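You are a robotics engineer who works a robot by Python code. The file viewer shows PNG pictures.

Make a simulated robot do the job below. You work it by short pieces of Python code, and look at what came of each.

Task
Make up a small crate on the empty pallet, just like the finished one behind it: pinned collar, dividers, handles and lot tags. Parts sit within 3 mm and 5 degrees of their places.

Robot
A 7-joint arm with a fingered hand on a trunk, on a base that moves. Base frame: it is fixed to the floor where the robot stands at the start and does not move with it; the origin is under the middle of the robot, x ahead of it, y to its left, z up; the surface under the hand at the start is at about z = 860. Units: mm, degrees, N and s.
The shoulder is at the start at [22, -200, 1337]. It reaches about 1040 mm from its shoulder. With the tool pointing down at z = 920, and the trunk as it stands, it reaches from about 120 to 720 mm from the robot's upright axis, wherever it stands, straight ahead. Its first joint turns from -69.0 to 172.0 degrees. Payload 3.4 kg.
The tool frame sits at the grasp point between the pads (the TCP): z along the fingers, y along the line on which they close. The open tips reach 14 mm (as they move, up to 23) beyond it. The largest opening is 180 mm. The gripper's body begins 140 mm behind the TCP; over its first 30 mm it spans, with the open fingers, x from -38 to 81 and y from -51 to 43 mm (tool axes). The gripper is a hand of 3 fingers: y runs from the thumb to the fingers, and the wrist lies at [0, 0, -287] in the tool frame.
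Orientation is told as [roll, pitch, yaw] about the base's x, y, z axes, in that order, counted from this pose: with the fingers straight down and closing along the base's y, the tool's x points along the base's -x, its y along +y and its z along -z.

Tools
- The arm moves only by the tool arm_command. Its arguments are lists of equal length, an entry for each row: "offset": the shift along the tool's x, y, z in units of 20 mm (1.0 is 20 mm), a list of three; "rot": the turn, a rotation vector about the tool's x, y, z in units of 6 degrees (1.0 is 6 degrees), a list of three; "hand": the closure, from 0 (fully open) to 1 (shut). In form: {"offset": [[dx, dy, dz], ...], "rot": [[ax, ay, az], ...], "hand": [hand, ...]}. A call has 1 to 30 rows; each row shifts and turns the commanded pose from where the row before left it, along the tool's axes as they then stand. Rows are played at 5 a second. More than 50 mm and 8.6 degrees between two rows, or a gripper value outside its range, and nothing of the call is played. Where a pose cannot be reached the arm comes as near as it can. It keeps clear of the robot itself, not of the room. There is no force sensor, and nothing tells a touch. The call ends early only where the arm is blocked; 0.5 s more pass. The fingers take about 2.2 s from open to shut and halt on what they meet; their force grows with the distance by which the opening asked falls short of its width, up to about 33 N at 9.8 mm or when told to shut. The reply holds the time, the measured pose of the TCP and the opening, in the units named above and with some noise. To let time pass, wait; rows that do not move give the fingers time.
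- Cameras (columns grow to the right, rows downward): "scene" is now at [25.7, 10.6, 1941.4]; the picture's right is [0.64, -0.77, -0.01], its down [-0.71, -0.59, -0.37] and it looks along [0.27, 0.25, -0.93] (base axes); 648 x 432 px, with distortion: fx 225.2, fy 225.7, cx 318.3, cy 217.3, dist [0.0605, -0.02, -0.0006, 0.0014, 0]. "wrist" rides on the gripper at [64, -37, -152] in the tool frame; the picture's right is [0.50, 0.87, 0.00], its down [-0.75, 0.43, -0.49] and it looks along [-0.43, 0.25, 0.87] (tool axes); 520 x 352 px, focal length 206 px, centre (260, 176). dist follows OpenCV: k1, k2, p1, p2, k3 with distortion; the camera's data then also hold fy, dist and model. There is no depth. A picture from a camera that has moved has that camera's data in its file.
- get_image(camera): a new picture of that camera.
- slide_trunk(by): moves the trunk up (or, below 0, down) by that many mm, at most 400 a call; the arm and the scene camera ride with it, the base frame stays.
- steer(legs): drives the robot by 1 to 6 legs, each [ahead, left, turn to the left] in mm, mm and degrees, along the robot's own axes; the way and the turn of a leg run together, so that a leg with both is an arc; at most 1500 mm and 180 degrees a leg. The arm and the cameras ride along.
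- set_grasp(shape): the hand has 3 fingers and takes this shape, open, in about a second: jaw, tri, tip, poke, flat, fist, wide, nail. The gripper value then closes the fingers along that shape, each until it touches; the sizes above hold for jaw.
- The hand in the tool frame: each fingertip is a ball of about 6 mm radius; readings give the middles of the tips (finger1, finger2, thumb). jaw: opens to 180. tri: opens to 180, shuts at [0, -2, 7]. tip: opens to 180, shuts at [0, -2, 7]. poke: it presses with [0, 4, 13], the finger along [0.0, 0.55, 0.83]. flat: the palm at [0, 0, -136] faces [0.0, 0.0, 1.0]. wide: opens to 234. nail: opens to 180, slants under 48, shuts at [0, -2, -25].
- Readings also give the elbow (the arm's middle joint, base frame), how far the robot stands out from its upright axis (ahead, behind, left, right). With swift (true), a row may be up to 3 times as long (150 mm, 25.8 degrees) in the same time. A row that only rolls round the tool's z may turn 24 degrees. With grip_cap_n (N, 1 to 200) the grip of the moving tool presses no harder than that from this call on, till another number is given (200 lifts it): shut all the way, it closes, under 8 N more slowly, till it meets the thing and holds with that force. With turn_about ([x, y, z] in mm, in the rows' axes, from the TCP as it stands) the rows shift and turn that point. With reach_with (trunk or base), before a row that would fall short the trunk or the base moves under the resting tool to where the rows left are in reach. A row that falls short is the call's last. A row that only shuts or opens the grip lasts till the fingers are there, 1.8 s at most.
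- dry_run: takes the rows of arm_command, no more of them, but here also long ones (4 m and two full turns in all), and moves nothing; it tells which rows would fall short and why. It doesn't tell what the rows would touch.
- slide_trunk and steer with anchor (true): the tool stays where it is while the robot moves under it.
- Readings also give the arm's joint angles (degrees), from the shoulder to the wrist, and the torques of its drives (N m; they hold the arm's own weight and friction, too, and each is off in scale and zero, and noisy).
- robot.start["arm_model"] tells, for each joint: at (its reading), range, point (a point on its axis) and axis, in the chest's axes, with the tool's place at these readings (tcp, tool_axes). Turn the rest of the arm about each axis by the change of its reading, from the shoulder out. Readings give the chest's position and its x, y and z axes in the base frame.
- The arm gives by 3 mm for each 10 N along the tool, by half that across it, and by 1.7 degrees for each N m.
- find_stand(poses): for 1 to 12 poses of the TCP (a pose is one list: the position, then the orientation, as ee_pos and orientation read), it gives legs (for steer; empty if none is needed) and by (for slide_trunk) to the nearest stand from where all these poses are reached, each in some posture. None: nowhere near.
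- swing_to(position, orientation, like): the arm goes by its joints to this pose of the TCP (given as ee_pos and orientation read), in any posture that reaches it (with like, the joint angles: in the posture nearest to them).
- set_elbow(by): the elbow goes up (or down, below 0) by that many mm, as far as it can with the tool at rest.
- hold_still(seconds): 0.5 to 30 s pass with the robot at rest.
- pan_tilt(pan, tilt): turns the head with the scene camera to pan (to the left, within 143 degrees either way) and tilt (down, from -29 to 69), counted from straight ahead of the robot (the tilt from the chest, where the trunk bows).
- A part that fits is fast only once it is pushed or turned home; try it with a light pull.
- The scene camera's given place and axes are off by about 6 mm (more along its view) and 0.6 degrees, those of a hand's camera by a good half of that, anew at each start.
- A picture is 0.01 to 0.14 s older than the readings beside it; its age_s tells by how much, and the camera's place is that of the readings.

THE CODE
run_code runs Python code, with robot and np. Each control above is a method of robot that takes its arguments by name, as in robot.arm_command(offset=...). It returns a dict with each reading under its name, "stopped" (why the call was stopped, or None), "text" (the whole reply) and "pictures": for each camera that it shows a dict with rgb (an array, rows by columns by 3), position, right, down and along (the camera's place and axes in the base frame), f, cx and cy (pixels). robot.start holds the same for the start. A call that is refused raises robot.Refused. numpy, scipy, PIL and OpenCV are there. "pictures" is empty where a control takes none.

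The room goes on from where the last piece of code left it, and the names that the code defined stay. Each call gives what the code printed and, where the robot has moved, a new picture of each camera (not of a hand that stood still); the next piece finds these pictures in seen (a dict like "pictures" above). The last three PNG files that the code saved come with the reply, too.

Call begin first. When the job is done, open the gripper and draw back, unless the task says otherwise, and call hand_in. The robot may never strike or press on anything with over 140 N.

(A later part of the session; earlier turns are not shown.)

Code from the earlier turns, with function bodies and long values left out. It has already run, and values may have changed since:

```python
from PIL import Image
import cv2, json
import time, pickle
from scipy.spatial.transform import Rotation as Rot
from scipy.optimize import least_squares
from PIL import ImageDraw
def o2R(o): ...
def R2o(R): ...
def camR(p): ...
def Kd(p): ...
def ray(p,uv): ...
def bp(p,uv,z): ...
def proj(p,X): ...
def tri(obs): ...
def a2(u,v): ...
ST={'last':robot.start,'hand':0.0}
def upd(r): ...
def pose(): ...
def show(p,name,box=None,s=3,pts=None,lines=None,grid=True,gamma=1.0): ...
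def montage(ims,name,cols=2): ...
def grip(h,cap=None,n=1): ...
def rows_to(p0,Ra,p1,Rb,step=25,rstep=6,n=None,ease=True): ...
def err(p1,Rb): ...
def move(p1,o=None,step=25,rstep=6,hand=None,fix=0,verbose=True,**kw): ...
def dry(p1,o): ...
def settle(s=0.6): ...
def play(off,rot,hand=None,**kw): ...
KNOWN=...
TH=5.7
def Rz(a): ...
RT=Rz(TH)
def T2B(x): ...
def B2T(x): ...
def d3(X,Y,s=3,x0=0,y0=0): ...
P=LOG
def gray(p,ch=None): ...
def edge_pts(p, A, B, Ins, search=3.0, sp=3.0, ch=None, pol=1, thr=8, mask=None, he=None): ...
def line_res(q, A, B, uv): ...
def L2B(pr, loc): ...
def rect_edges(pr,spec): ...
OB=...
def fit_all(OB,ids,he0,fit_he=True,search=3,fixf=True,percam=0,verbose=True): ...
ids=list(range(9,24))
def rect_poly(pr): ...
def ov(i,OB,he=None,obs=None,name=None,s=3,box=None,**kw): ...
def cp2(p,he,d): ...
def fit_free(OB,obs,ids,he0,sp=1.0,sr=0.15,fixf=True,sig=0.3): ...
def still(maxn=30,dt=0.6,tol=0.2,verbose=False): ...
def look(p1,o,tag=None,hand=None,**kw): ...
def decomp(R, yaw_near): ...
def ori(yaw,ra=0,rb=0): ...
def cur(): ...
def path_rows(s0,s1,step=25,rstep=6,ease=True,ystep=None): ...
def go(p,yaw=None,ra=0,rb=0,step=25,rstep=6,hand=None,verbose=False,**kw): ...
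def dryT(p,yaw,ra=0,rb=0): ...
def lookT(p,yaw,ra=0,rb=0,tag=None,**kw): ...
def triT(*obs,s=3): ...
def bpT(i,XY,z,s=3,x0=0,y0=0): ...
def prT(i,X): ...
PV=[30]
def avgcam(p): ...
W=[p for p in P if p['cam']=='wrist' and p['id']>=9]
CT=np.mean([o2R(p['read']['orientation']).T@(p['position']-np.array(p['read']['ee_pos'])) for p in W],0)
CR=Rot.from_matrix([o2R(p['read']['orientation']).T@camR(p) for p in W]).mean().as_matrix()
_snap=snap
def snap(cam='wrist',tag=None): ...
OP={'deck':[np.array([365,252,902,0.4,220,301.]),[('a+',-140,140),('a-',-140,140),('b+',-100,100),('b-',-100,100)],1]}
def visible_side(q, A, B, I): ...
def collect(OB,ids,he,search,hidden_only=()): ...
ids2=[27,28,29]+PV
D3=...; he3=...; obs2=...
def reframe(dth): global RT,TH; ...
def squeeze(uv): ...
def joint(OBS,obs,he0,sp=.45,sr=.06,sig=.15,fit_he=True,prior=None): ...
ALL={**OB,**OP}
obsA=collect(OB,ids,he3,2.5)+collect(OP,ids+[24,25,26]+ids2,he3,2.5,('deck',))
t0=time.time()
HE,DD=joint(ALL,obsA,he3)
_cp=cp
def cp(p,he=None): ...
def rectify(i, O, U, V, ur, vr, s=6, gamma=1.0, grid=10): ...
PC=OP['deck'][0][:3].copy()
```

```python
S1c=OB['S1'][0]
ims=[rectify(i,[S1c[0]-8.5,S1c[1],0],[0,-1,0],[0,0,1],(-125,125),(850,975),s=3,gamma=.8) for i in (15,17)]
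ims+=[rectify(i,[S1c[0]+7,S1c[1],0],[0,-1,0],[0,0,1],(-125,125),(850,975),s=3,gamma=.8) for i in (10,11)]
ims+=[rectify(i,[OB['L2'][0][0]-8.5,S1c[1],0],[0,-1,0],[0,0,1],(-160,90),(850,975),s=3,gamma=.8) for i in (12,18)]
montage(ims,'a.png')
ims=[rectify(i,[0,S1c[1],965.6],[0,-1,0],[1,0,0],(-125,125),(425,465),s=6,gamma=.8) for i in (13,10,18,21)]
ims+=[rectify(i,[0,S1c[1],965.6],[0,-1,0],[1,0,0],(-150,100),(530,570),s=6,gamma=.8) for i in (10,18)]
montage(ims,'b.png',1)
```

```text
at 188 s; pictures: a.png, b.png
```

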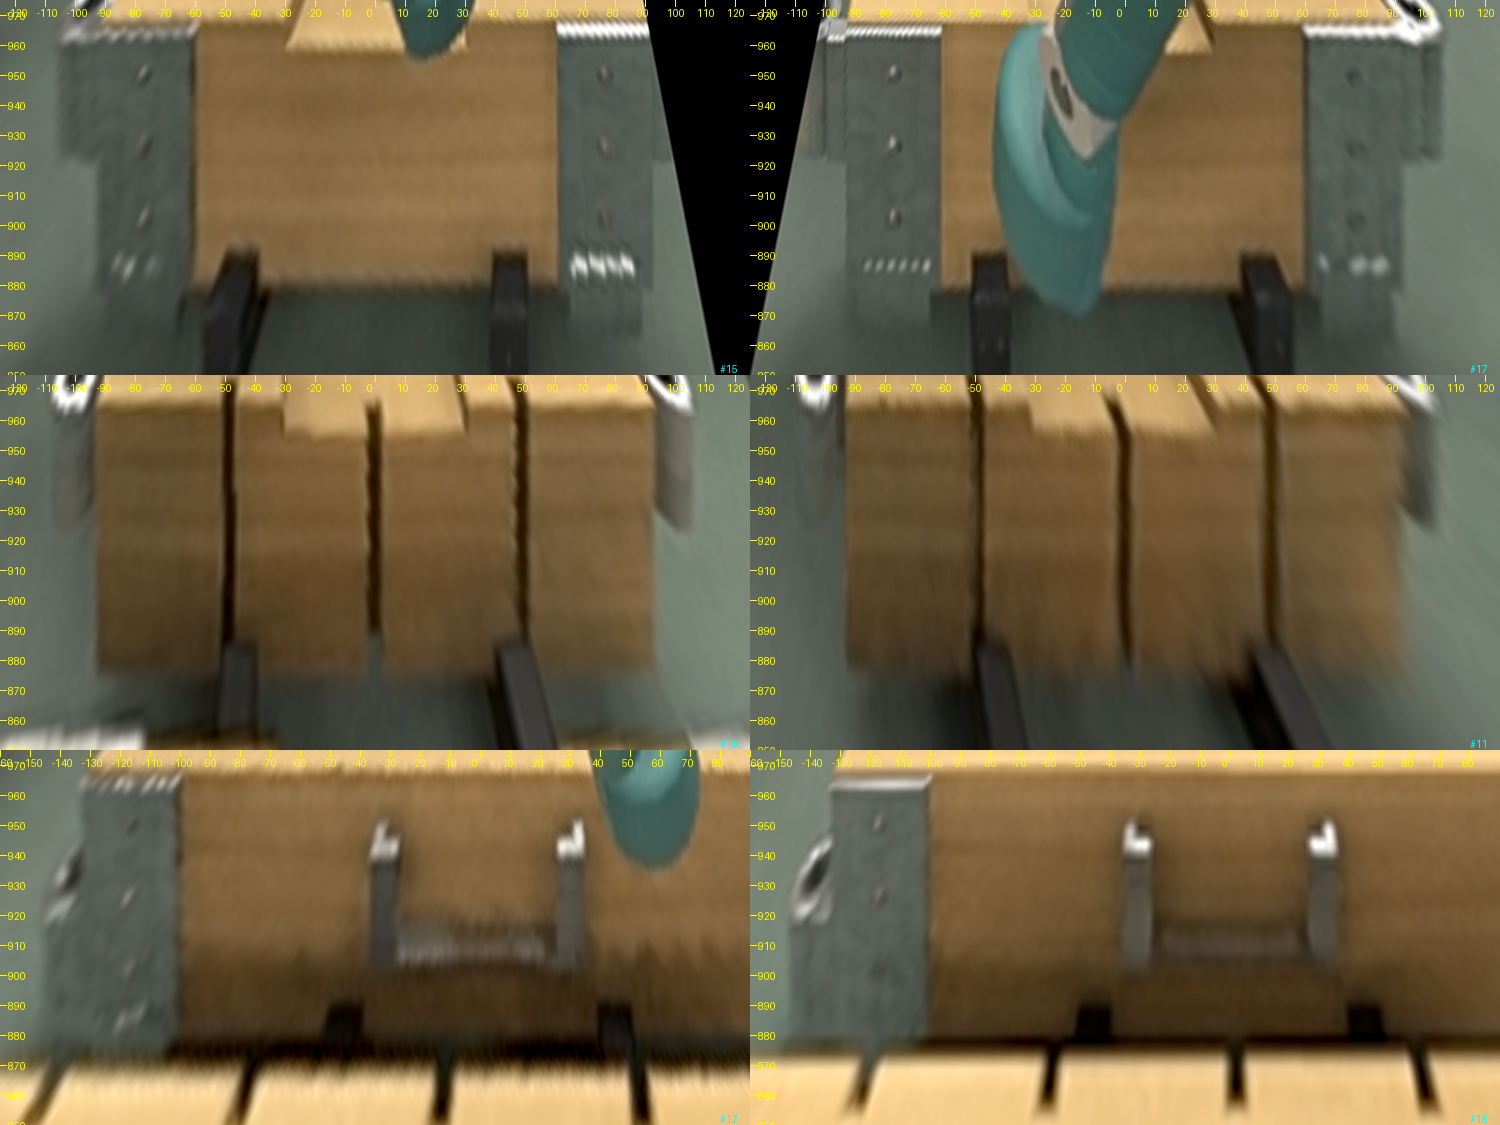

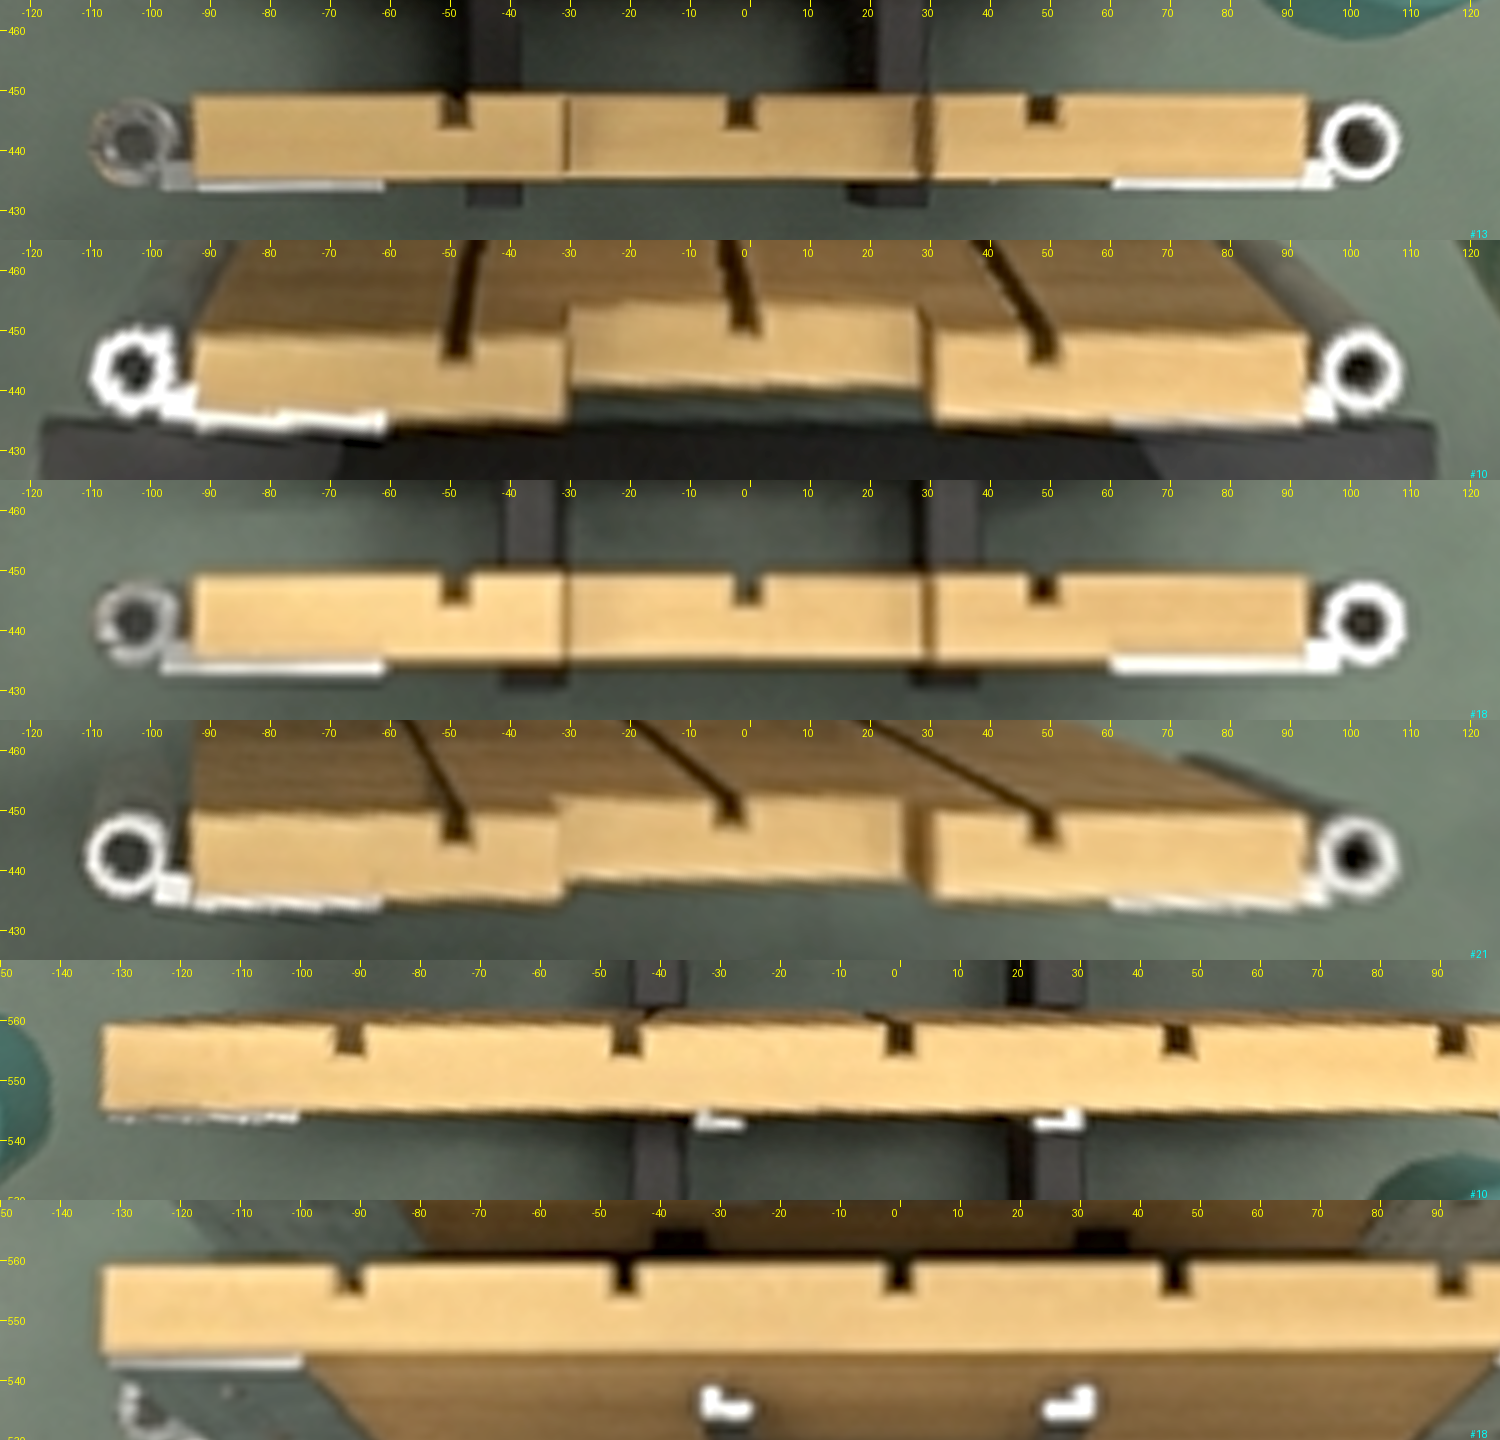

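```python
def toolcam(p=None):
    # camera in tool frame (with mount correction)
    q={'position':CT+CR@HE[:3],'f':205.9,'cx':260.,'cy':176.}
    q['right'],q['down'],q['along']=(CR@Rot.from_rotvec(np.radians(HE[3:6])).as_matrix()).T
    return q
TC=toolcam(); print(TC)
FS={}
ims=[]
for shape in ['jaw','tip','nail']:
    r=upd(robot.set_grasp(shape=shape)); ST['hand']=0
    for h in [0.7,0.8,0.85,0.9,0.95,1.0]:
        r=grip(h,n=2); r=settle(0.5); p=snap('wrist',shape+str(h)); FS[shape,h]=p
        print(shape,h,r['grip_width'],r['fingertips'])
        if h in(0.7,0.85,0.95): ims.append(show(p,None,box=(160,100,360,260),s=2.6,grid=False,pts=proj(TC,r['fingertips'])))
montage(ims,'a.png',3)
r=upd(robot.set_grasp(shape='jaw')); ST['hand']=0
```

```text
{'position': array([  63.8,  -36.1, -150.3]), 'f': 205.9, 'cx': 260.0, 'cy': 176.0, 'right': array([0.5, 0.9, 0. ]), 'down': array([-0.7,  0.4, -0.5]), 'along': array([-0.4,  0.2,  0.9])}
jaw 0.7 53.3 [[28.4, 17.0, 6.5], [-29.0, 17.3, 6.8], [-0.4, -33.8, 7.4]]
jaw 0.8 35.3 [[21.1, 11.7, 6.9], [-20.9, 12.2, 8.8], [0.0, -24.2, 7.2]]
jaw 0.85 27.9 [[16.8, 9.1, 7.0], [-17.1, 10.5, 6.8], [0.0, -20.4, 6.2]]
jaw 0.9 20.1 [[12.8, 7.4, 6.9], [-13.0, 7.8, 6.7], [0.4, -15.9, 6.2]]
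jaw 0.95 9.4 [[9.0, 5.1, 7.5], [-8.6, 5.3, 7.1], [-0.3, -11.8, 7.4]]
jaw 1.0 0.0 [[3.1, 4.4, 8.1], [-3.2, 3.4, 7.4], [0.1, -0.9, 4.1]]
tip 0.7 53.3 [[29.3, 15.3, 7.2], [-28.9, 17.0, 8.6], [-0.5, -33.0, 7.2]]
tip 0.8 36.1 [[21.2, 12.0, 7.3], [-19.8, 11.7, 7.8], [0.1, -24.3, 7.0]]
tip 0.85 26.2 [[17.2, 9.0, 7.0], [-16.4, 10.5, 7.4], [0.2, -19.7, 7.9]]
tip 0.9 17.6 [[12.9, 8.3, 7.4], [-13.0, 7.7, 8.8], [-0.5, -14.5, 6.9]]
tip 0.95 8.9 [[8.9, 5.6, 6.9], [-9.0, 5.7, 7.8], [0.3, -11.6, 6.8]]
tip 1.0 0.0 [[-42.9, -10.0, -17.9], [22.2, -25.6, -11.9], [0.3, 26.0, -8.1]]
nail 0.7 53.8 [[28.4, 16.4, -17.6], [-28.9, 16.6, -17.0], [0.2, -33.5, -17.4]]
nail 0.8 35.4 [[20.9, 11.6, -24.9], [-19.9, 11.8, -25.0], [-0.2, -24.1, -25.2]]
nail 0.85 26.9 [[17.0, 10.2, -24.8], [-17.1, 10.7, -25.1], [-0.3, -20.1, -24.8]]
nail 0.9 19.0 [[12.9, 7.5, -24.5], [-13.6, 6.7, -24.7], [-0.2, -15.6, -25.8]]
nail 0.95 9.0 [[8.7, 5.0, -24.9], [-9.3, 4.8, -25.3], [0.0, -11.2, -24.9]]
nail 1.0 0.3 [[4.2, 3.4, -26.2], [-3.7, 2.4, -26.4], [0.5, -2.8, -26.7]]
at 225 s; pictures: scene, wrist, a.png
```

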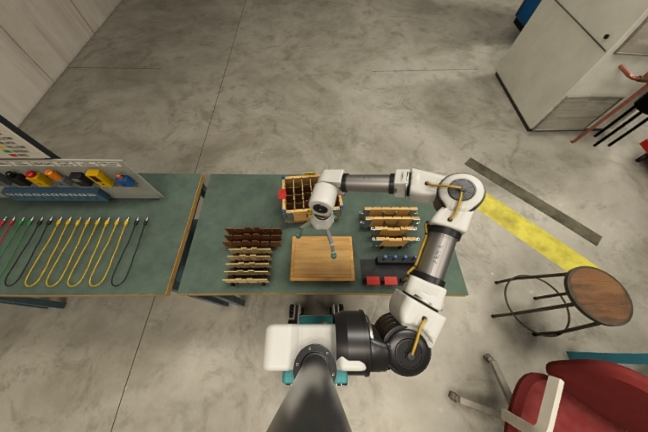

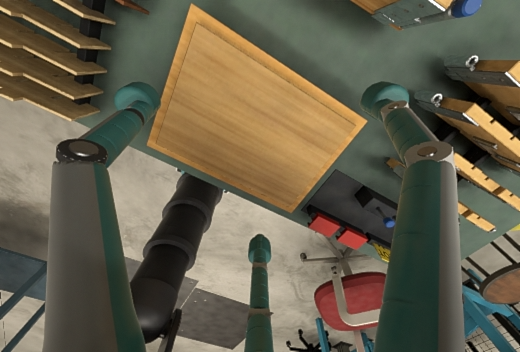

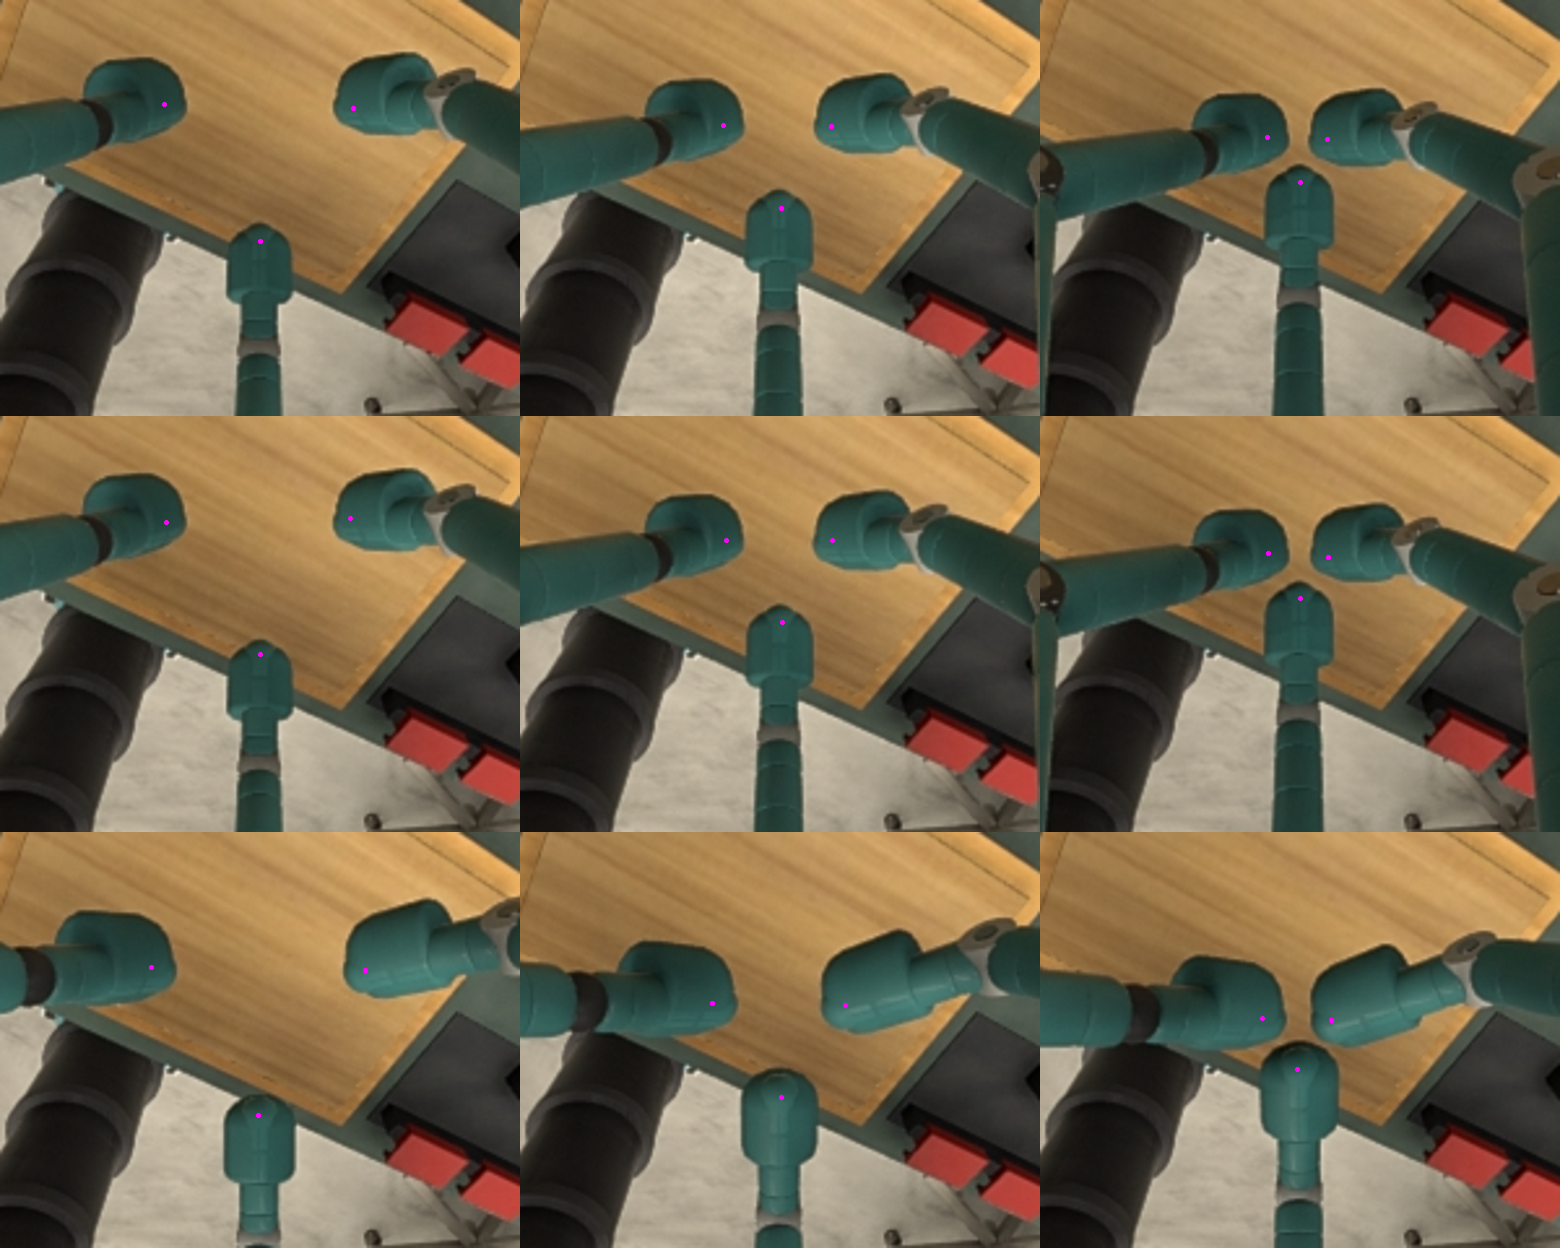

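```python
def onplane(uv,n,d=0):
    v=ray(TC,uv)[0]; o=TC['position']; n=np.array(n,float); return o+v*(d-o@n)/(v@n)
print('thumb distal joint',onplane((160+(655-520)/2.6,100+147/2.6),[1,0,0]),' f2 distal (far finger ring)',proj(TC,[[-30*.866,15,-10],[-35*.866,17.5,-16],[-40*.866,20,-22]]))
PC=OP['deck'][0][:3].copy()
def deck_edges():
    return [(e,1,None) for e in rect_edges(*OP['deck'][:2])]
def locate(p,edges=None,search=2.5,sp=.45,sr=.06,sig=.15,store=True,verbose=False,mask=None):
    # refine camera pose from known static edges [(ABI,pol,ch)]
    edges=deck_edges() if edges is None else edges
    p.pop('d',None); ob=[]
    q=cp(p)
    for (A,B,I),pol,ch in edges:
        uv=edge_pts(p,A,B,I,search=search,pol=pol,ch=ch,mask=mask)
        if len(uv)>2:
            e,w=squeeze(uv)
            if e is not None: ob.append((A,B,e,w))
    def f(d):
        q2=cp2(p,HE,d)
        r=np.concatenate([line_res(q2,A,B,e)*w/sig for A,B,e,w in ob]) if ob else np.zeros(0)
        return np.r_[r/(1+(r/2)**2)**.35,d/[sp,sp,sp,sr,sr,sr]]
    s=least_squares(f,np.zeros(6))
    if store: p['d']=s.x
    if verbose: print('loc',len(ob),'d',s.x.round(2).tolist(),'res',s.fun[:-6].round(1))
    return s.x
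def tcp_of(p):
    q=cp(p); R=camR(q)@camR(TC).T; pos=q['position']-R@TC['position']
    y,t=decomp(R,ST['yaw']); return np.r_[B2T(pos),y,t]
def nudge(d,dyaw=0,dra=0,drb=0,step=25,rstep=6,about=None,hand=None,**kw):
    # relative move in table frame, not depending on the noisy reading
    s0=cur(); s1=s0+np.r_[d,dyaw,dra,drb]
    if about is not None:
        dR=RT.T@ori(*s1[3:])@ori(*s0[3:]).T@RT; v=s0[:3]-np.array(about); s1[:3]+=dR@v-v
    off,rot=path_rows(s0,s1,step,rstep)
    h=ST['hand'] if hand is None else hand; ST['hand']=h
    for i in range(0,len(off),30):
        r=upd(robot.arm_command(offset=off[i:i+30],rot=rot[i:i+30],hand=[h]*len(off[i:i+30]),**kw))
        ST['yaw']=s0[3]+(s1[3]-s0[3])*min(1,(i+30)/len(off)); cur()
        extra=[l for l in r['text'].split('\n') if l.split(':')[0] not in KNOWN]
        if extra: print('  NOTE',extra)
        if r.get('stopped') or any('out of reach' in e for e in extra): raise RuntimeError('move ended early at %s'%cur())
    return r
go([350,230,1050],150); still()
prev=None
for d in [[0,0,0],[1,0,0],[1,0,0],[-.5,0,0],[0,.5,0],[0,-1,0],[0,0,-2],[0,0,-10],[0,0,-10],[0,0,10],[0,0,0],[0,0,0]]:
    nudge(d); still(dt=.5); p=snap(); locate(p); t=tcp_of(p)
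    if prev is not None: print(d,'vision step',(t-prev[0]).round(2).tolist(),'read step',(cur()-prev[1]).round(1))
    prev=(t,cur())
```

```text
thumb distal joint [  0.  -35.5 -27.6]  f2 distal (far finger ring) [[259.2 200.1]
 [259.2 209.3]
 [259.1 218.8]]
[1, 0, 0] vision step [1.56, -0.5, 0.11, 0.04, 0.07, 0.01] read step [ 2.6 -1.5 -0.1  0.   0.   0. ]
[1, 0, 0] vision step [0.01, 0.0, -0.04, 0.0, -0.0, 0.01] read step [0. 0. 0. 0. 0. 0.]
[-0.5, 0, 0] vision step [0.0, -0.01, 0.02, -0.0, 0.0, -0.0] read step [0. 0. 0. 0. 0. 0.]
[0, 0.5, 0] vision step [0.6, 0.46, 0.05, -0.04, 0.07, 0.06] read step [ 1.7  0.4 -0.2  0.   0.   0. ]
[0, -1, 0] vision step [0.06, -0.86, 0.17, -0.01, -0.08, -0.03] read step [-0.1  0.1  0.2  0.   0.1 -0. ]
[0, 0, -2] vision step [-0.18, 0.25, -2.76, 0.02, 0.04, -0.05] read step [-1.3 -0.5 -3.1 -0.1  0.   0. ]
[0, 0, -10] vision step [0.19, -0.31, -10.56, -0.02, 0.03, 0.03] read step [ 0.9 -0.2 -9.7  0.   0.   0. ]
[0, 0, -10] vision step [-0.04, -0.31, -9.05, 0.02, -0.05, 0.06] read step [-0.8 -0.2 -9.7  0.1 -0.   0.1]
[0, 0, 10] vision step [-0.84, -0.19, 10.01, 0.03, -0.01, 0.03] read step [-0.4 -0.1 10.5  0.   0.   0. ]
[0, 0, 0] vision step [0.0, 0.0, -0.02, 0.0, 0.0, -0.0] read step [ 0.   0.  -0.1  0.   0.   0. ]
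[0, 0, 0] vision step [0.01, 0.0, 0.04, -0.0, -0.0, -0.0] read step [0.  0.  0.1 0.  0.  0. ]
at 242 s; pictures: scene, wrist
```

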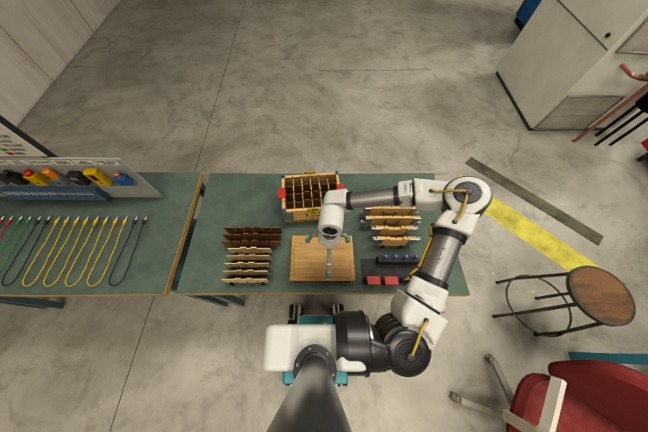

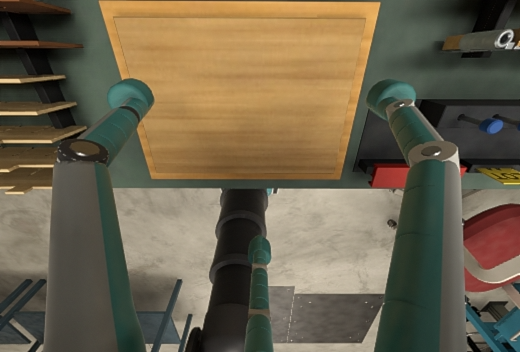

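```python
ST['cmd']=cur()
def send(s0,s1,step=25,rstep=6,hand=None,**kw):
    off,rot=path_rows(s0,s1,step,rstep)
    h=ST['hand'] if hand is None else hand; ST['hand']=h
    for i in range(0,len(off),30):
        r=upd(robot.arm_command(offset=off[i:i+30],rot=rot[i:i+30],hand=[h]*len(off[i:i+30]),**kw))
        ST['yaw']=s0[3]+(s1[3]-s0[3])*min(1,(i+30)/len(off)); cur()
        extra=[l for l in r['text'].split('\n') if l.split(':')[0] not in KNOWN]
        if extra: print('  NOTE',extra)
        if r.get('stopped') or any('out of reach' in e for e in extra):
            ST['cmd']=cur(); raise RuntimeError('move ended early at %s'%cur())
    ST['cmd']=s1.copy()
    return r
def sync(g=0.3):
    e=cur()-ST['cmd']
    if np.abs(e[:3]).max()>4 or np.abs(e[3:]).max()>1.5: print('cmd reset',e); g=1
    ST['cmd']=ST['cmd']+g*e
def go(p,yaw=None,ra=0,rb=0,step=25,rstep=6,hand=None,verbose=False,free=True,**kw):
    s0=ST['cmd'].copy(); s1=np.r_[p,s0[3] if yaw is None else yaw,ra,rb].astype(float)
    r=send(s0,s1,step,rstep,hand,**kw)
    if free: r=still(dt=.5); e=cur()-s1; sync()
    if verbose: print('t',r['t'],cur(),'off',cur()-s1,'j',np.round(r['joint angles']).astype(int).tolist())
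    return r
def nudge(d,dyaw=0,dra=0,drb=0,step=25,rstep=6,about=None,hand=None,**kw):
    s0=ST['cmd'].copy(); s1=s0+np.r_[d,dyaw,dra,drb]
    if about is not None:
        dR=RT.T@ori(*s1[3:])@ori(*s0[3:]).T@RT; v=s0[:3]-np.array(about); s1[:3]+=dR@v-v
    return send(s0,s1,step,rstep,hand,**kw)
def lookT(p,yaw,ra=0,rb=0,tag=None,**kw):
    r=go(p,yaw,ra,rb,**kw); q=snap('wrist',tag)
    print(q['id'],tag,'t',r['t'],cur(),'j',np.round(r['joint angles']).astype(int).tolist())
    return q
def state():
    r=ST['last']; print('t',r['t'],'tcp',cur(),'cmd',ST['cmd'],'w',r['grip_width'],'tips',r['fingertips'],'tq',r['joint torques'])
print(dryT([556,-100,960],270))
go([400,150,1090],200,hand=0.76,verbose=True)
go([556.3,-100.3,1060],270,verbose=True)
p=lookT([556.3,-100.3,985],270,tag='pre L1')
ov(p['id'],OB,name='a.png')
```

```text
every row is in reach
t 245.2 [ 400.   151.5 1091.7  199.7    0.3   -0.1] off [ 0.   1.5  1.7 -0.3  0.3 -0.1] j [116, 46, -115, 117, -77, 77, -44]
t 249.7 [ 557.8  -99.  1060.6  269.8    0.4   -0.1] off [ 1.5  1.3  0.6 -0.2  0.4 -0.1] j [108, 61, -114, 82, -80, 83, -161]
69 pre L1 t 253.6 [556.8 -99.9 986.2 270.2   0.   -0.2] j [102, 60, -117, 81, -82, 74, -161]
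at 254 s; pictures: scene, wrist, a.png
```

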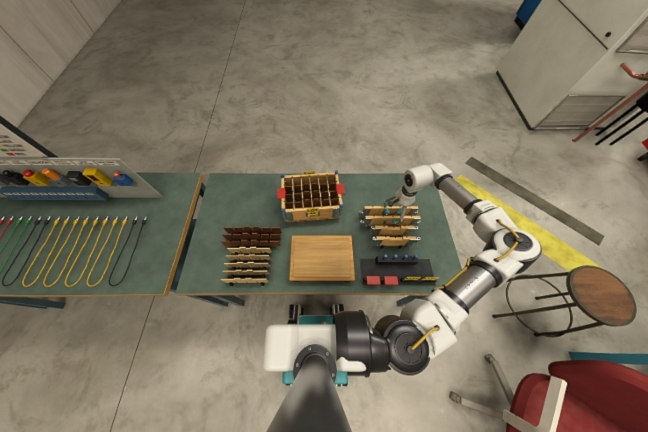

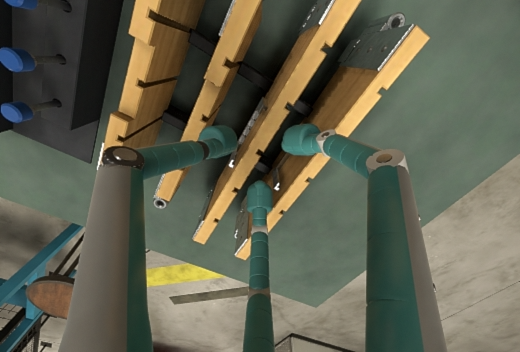

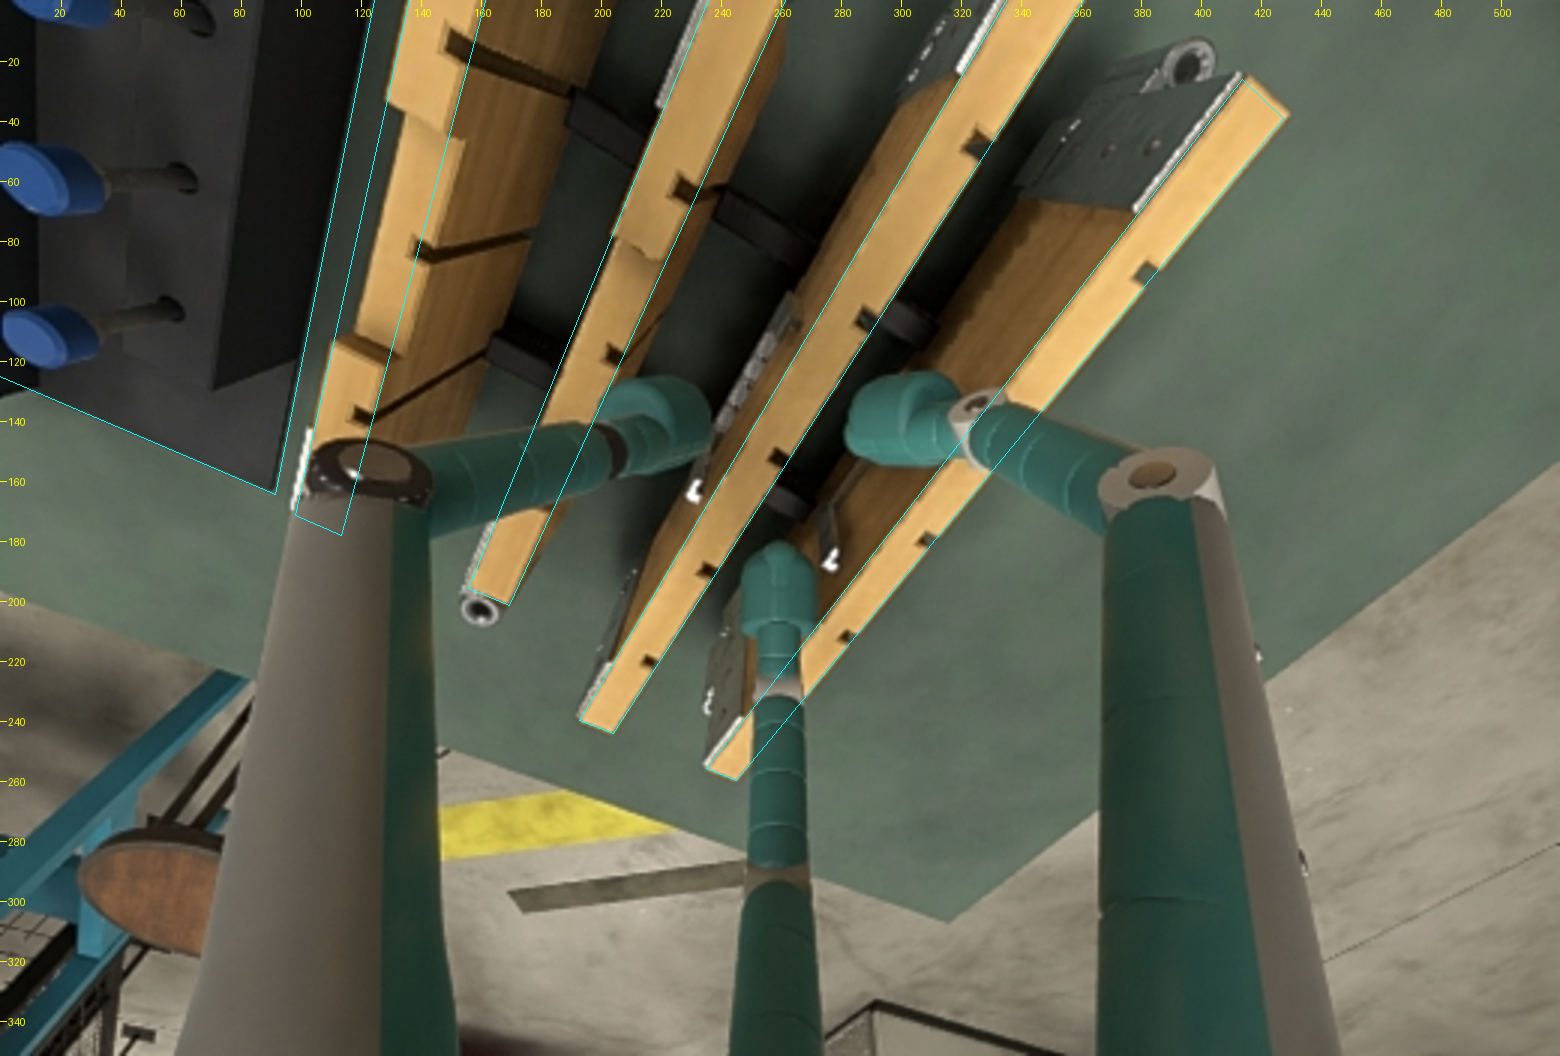

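```python
go([556.3,-100.3,958],270,step=8,verbose=True)
pa=snap(tag='pre')
grip(1.0,cap=6,n=2); settle(.5); state()
pb=snap(tag='g6')
grip(1.0,cap=20,n=2); settle(.5); state()
pc=snap(tag='g20')
montage([ov(p['id'],{'L1':OB['L1']},box=(170,0,380,260),s=3.5) for p in (pb,pc)],'a.png')
```

```text
t 255.8 [ 557.8 -101.   958.1  270.2    0.    -0.2] off [ 1.5 -0.7  0.1  0.2  0.  -0.2] j [99, 59, -117, 80, -82, 72, -161]
t 258.2 tcp [ 557.7 -101.1  957.9  270.2    0.    -0.2] cmd [ 556.7 -100.5  958.   270.1    0.    -0.1] w 15.7 tips [[2.3, 4.2, 6.1], [-7.7, 5.4, 7.0], [-0.3, -17.1, 6.4]] tq [27.37, -1.98, 7.05, 0.03, 0.68, 0.09, 0.07]
t 260.6 tcp [ 557.6 -100.9  958.   270.3    0.    -0.2] cmd [ 556.7 -100.5  958.   270.1    0.    -0.1] w 15.4 tips [[0.0, 4.2, 6.2], [-5.6, 5.3, 5.7], [-0.3, -16.9, 5.5]] tq [28.58, -2.42, 7.74, -0.32, 0.87, 0.0, 0.05]
at 261 s; pictures: scene, wrist, a.png
```

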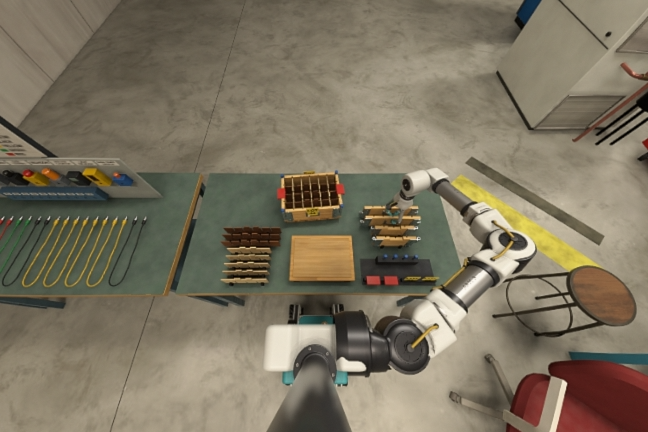

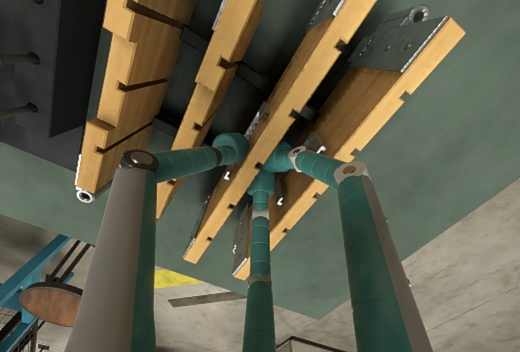

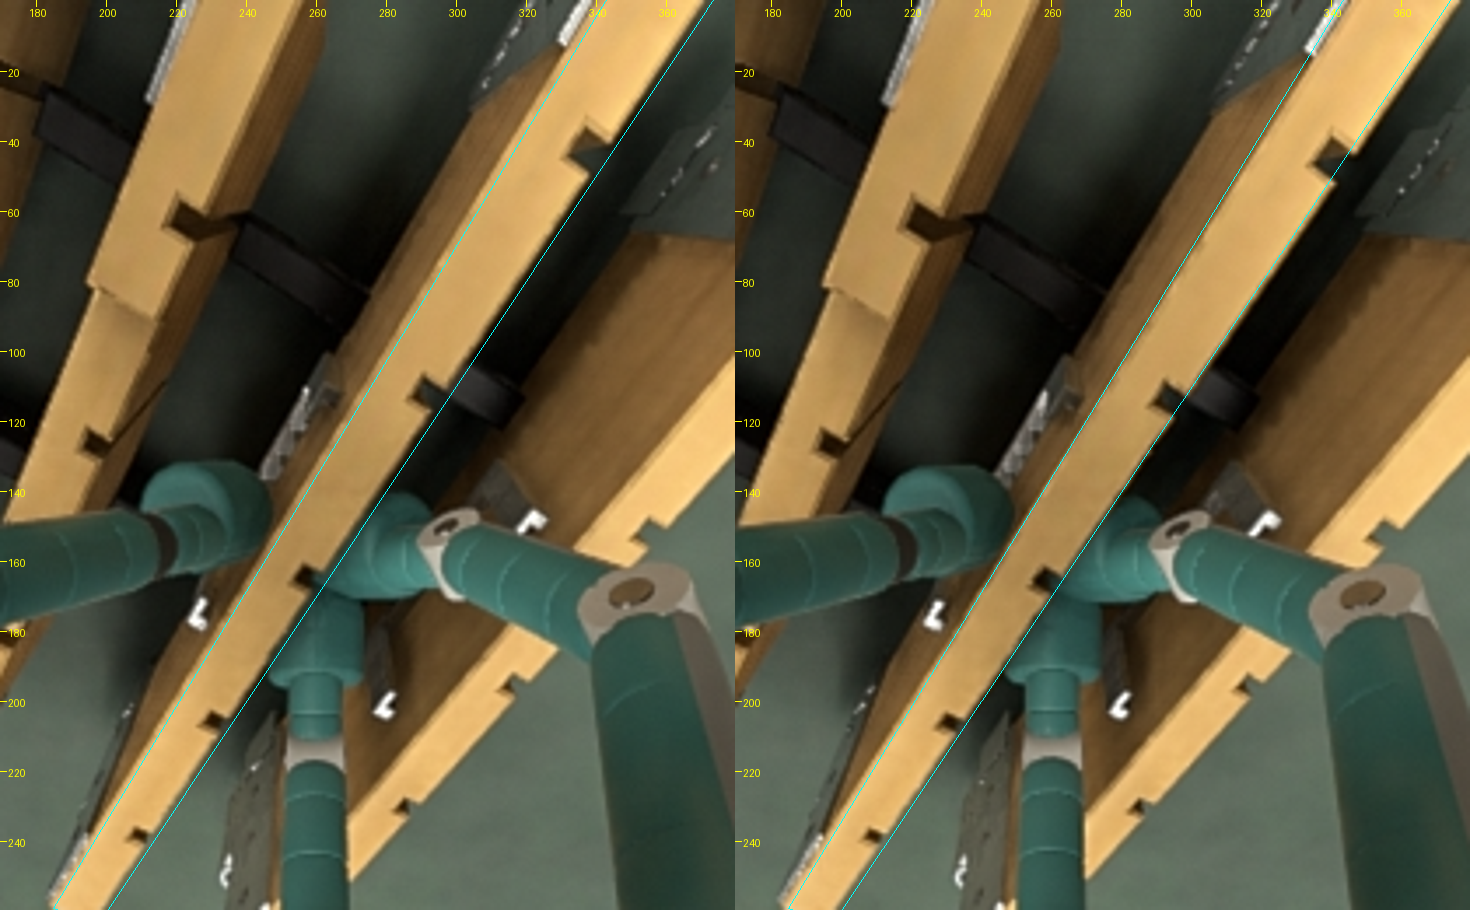

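```python
def gs(tag=''):
    r=ST['last']; print(tag,'w',r['grip_width'],'tips',r['fingertips'])
grip(0.78,n=2); settle(.5); gs('open')
go([556.0,-100.3,958],270,step=8,verbose=True)
ims=[]
for h in (0.85,0.88,0.90,0.92,0.94):
    grip(h,n=2,cap=30); settle(.5); gs(h)
    p=snap(tag='g')
    if h in (0.88,0.92,0.94): ims.append(ov(p['id'],{'L1':OB['L1']},box=(170,0,380,260),s=2.4))
montage(ims,'a.png',3)
```

```text
open w 40.2 tips [[22.2, 13.0, 7.3], [-22.5, 12.2, 7.4], [0.3, -25.6, 7.0]]
t 263.3 [ 557.3 -101.6  958.6  270.2    0.    -0.2] off [ 1.3 -1.3  0.6  0.2  0.  -0.2] j [99, 59, -117, 80, -82, 72, -161]
0.85 w 25.0 tips [[17.5, 9.8, 8.6], [-17.4, 10.1, 8.0], [-0.8, -19.6, 7.6]]
0.88 w 19.9 tips [[15.2, 8.7, 8.0], [-14.2, 8.7, 8.6], [-0.1, -17.0, 8.1]]
0.9 w 18.7 tips [[7.1, 6.5, 4.7], [-8.7, 7.7, 5.5], [0.0, -14.5, 6.5]]
0.92 w 18.8 tips [[5.5, 4.7, 4.8], [-5.8, 5.7, 5.1], [-0.7, -16.9, 5.9]]
0.94 w 18.6 tips [[4.9, 3.7, 5.2], [-4.7, 4.3, 3.9], [0.4, -16.0, 6.9]]
at 271 s; pictures: scene, wrist, a.png
```

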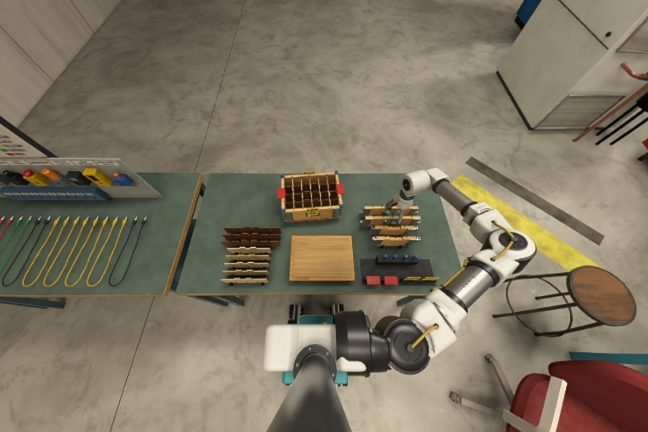

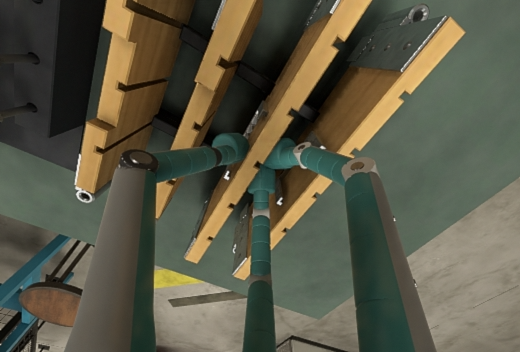

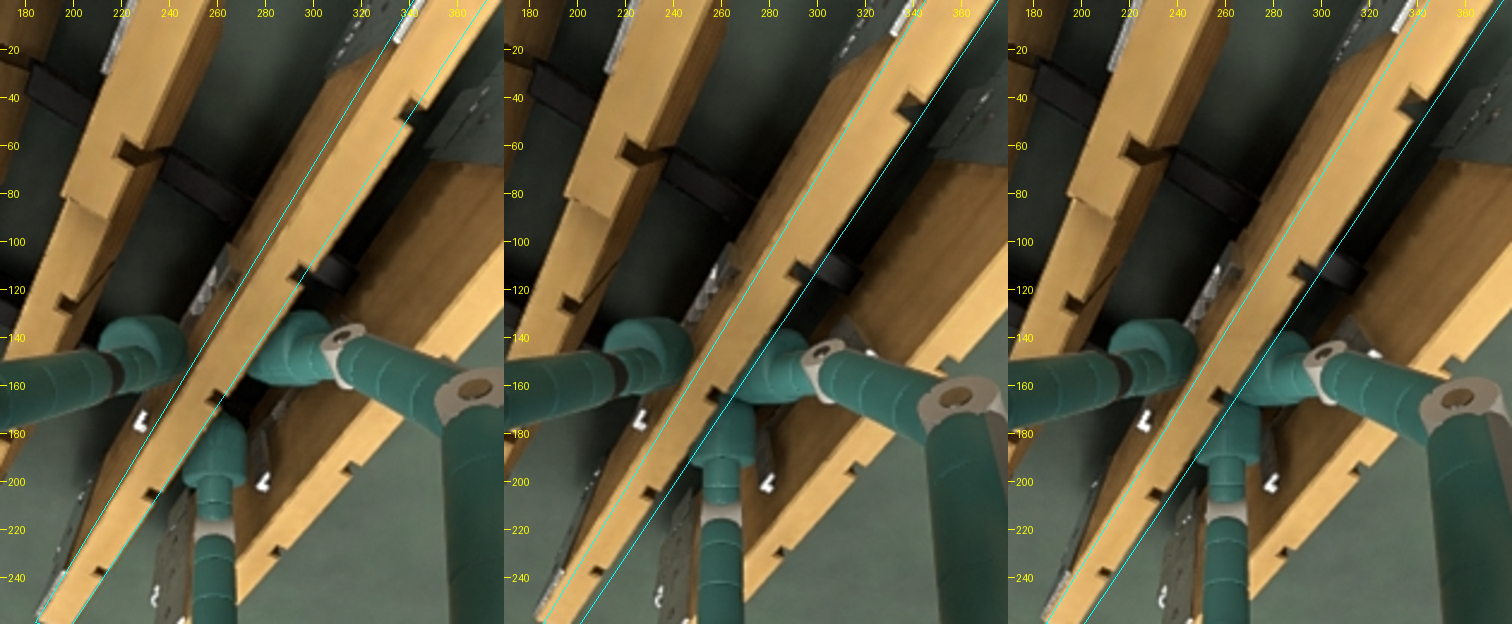

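```python
def rot_spec(spec): return spec
mc=np.array([680.,306.,994]); my=5.3
def sub(c,yaw,off): return np.array(c)+Rz(yaw)@np.array(off,float)
specLm=[('a+',-130,-97),('a+',-87,-51),('a+',-41,-5),('a+',5,41),('a+',51,87),('a+',97,130),('a-',-98,-40),('a-',40,98),('b+',-3,5),('b-',-3,5)]
specSm=[('a+',-90,-54),('a+',54,90),('a-',-58,-37),('a-',37,58),('b+',-4,5),('b-',-4,5)]
print('pin near-left',triT((24,(559,578)),(25,(972,597)),(27,(680,571))))
print('pin far-left',triT((24,(436,42)),(25,(551,628)),(27,(495,493)),(26,(1193,476))))
print('pin near-right',triT((24,(1182,526)),(29,(803,151))))
g=[triT((24,(672,551)),(25,(964,492)),(26,(886,42)))[0],triT((24,(591,56)),(25,(536,527)),(26,(1069,506)))[0],triT((24,(838,28)),(25,(468,327)),(26,(888,586)))[0],triT((24,(862,535)),(25,(977,277)),(26,(659,202)))[0]]
print(g); g=np.array(g)
mc=(g[2]+g[3])/2; my=np.degrees(np.arctan2(*(g[2]-g[3]+g[1]-g[0])[[1,0]])); print(mc,my)
OM={'Ln':[np.r_[sub(mc,my,[-102.5,0,0]),my,14,265.4],specLm,1],'Lf':[np.r_[sub(mc,my,[102.5,0,0]),my+180,14,265.4],specLm,1],
    'Sl':[np.r_[sub(mc,my,[0,142.5,0]),my-90,14,185.5],specSm,1],'Sr':[np.r_[sub(mc,my,[0,-142.5,0]),my+90,14,185.5],specSm,1]}
def pri(o): return np.concatenate([[(o[k][4]-14.05)/.1,(o[k][5]-(265.4 if k[0]=='L' else 185.5))/.3,(o[k][2]-o['Ln'][2])/.1] for k in o])
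for s_ in (3,2):
    ob=collect(OM,[24,25,26,27,28,29],None,s_); _,Dm=joint(OM,ob,HE,fit_he=False,prior=pri)
c=np.mean([OM[k][0][:3] for k in OM],0); y=OM['Ln'][0][3]
for k in OM: print(k,(Rz(-y)@(OM[k][0][:3]-c)).round(2).tolist())
ov(24,OM,name='a.png',box=(130,0,440,220),s=5)
```

```text
pin near-left ([569.7, 439.3, 1004.7], [0.4, 0.34, 0.63])
pin far-left ([778.7, 457.1, 1004.1], [1.61, 0.87, 0.46, 1.19])
pin near-right ([595.0, 152.5, 1006.0], [0.68, 1.01])
[[577.9, 388.3, 993.0], [779.3, 406.7, 991.1], [788.1, 313.3, 989.7], [586.4, 295.8, 993.8]]
[687.2 304.6 991.8] 5.0893226739568656
Ln [583.5, 296.41, 995.16, 5.04, 14.18, 265.4] sd [0.24, 0.34, 0.31, 0.04, 0.05, 0.3]
Lf [788.69, 314.07, 995.13, 185.03, 14.14, 265.4] sd [0.36, 0.39, 0.33, 0.04, 0.06, 0.3]
Sl [673.62, 447.41, 995.17, -84.99, 14.13, 185.62] sd [0.32, 0.32, 0.32, 0.06, 0.07, 0.22]
Sr [698.47, 162.22, 995.17, 94.99, 14.1, 185.5] sd [0.35, 0.29, 0.33, 0.08, 0.08, 0.3]
Ln [583.53, 296.4, 995.13, 5.05, 14.18, 265.4] sd [0.24, 0.33, 0.32, 0.04, 0.05, 0.3]
Lf [788.74, 314.21, 995.09, 185.03, 14.14, 265.4] sd [0.36, 0.39, 0.33, 0.04, 0.06, 0.3]
Sl [673.67, 447.47, 995.13, -84.98, 14.13, 185.55] sd [0.32, 0.32, 0.32, 0.06, 0.07, 0.23]
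Sr [698.56, 162.22, 995.15, 95.01, 14.11, 185.5] sd [0.35, 0.29, 0.33, 0.08, 0.08, 0.3]
Ln [-102.96, 0.39, 0.01]
Lf [103.02, 0.07, -0.03]
Sl [0.12, 142.94, 0.0]
Sr [-0.18, -143.39, 0.02]
at 271 s; pictures: a.png
```

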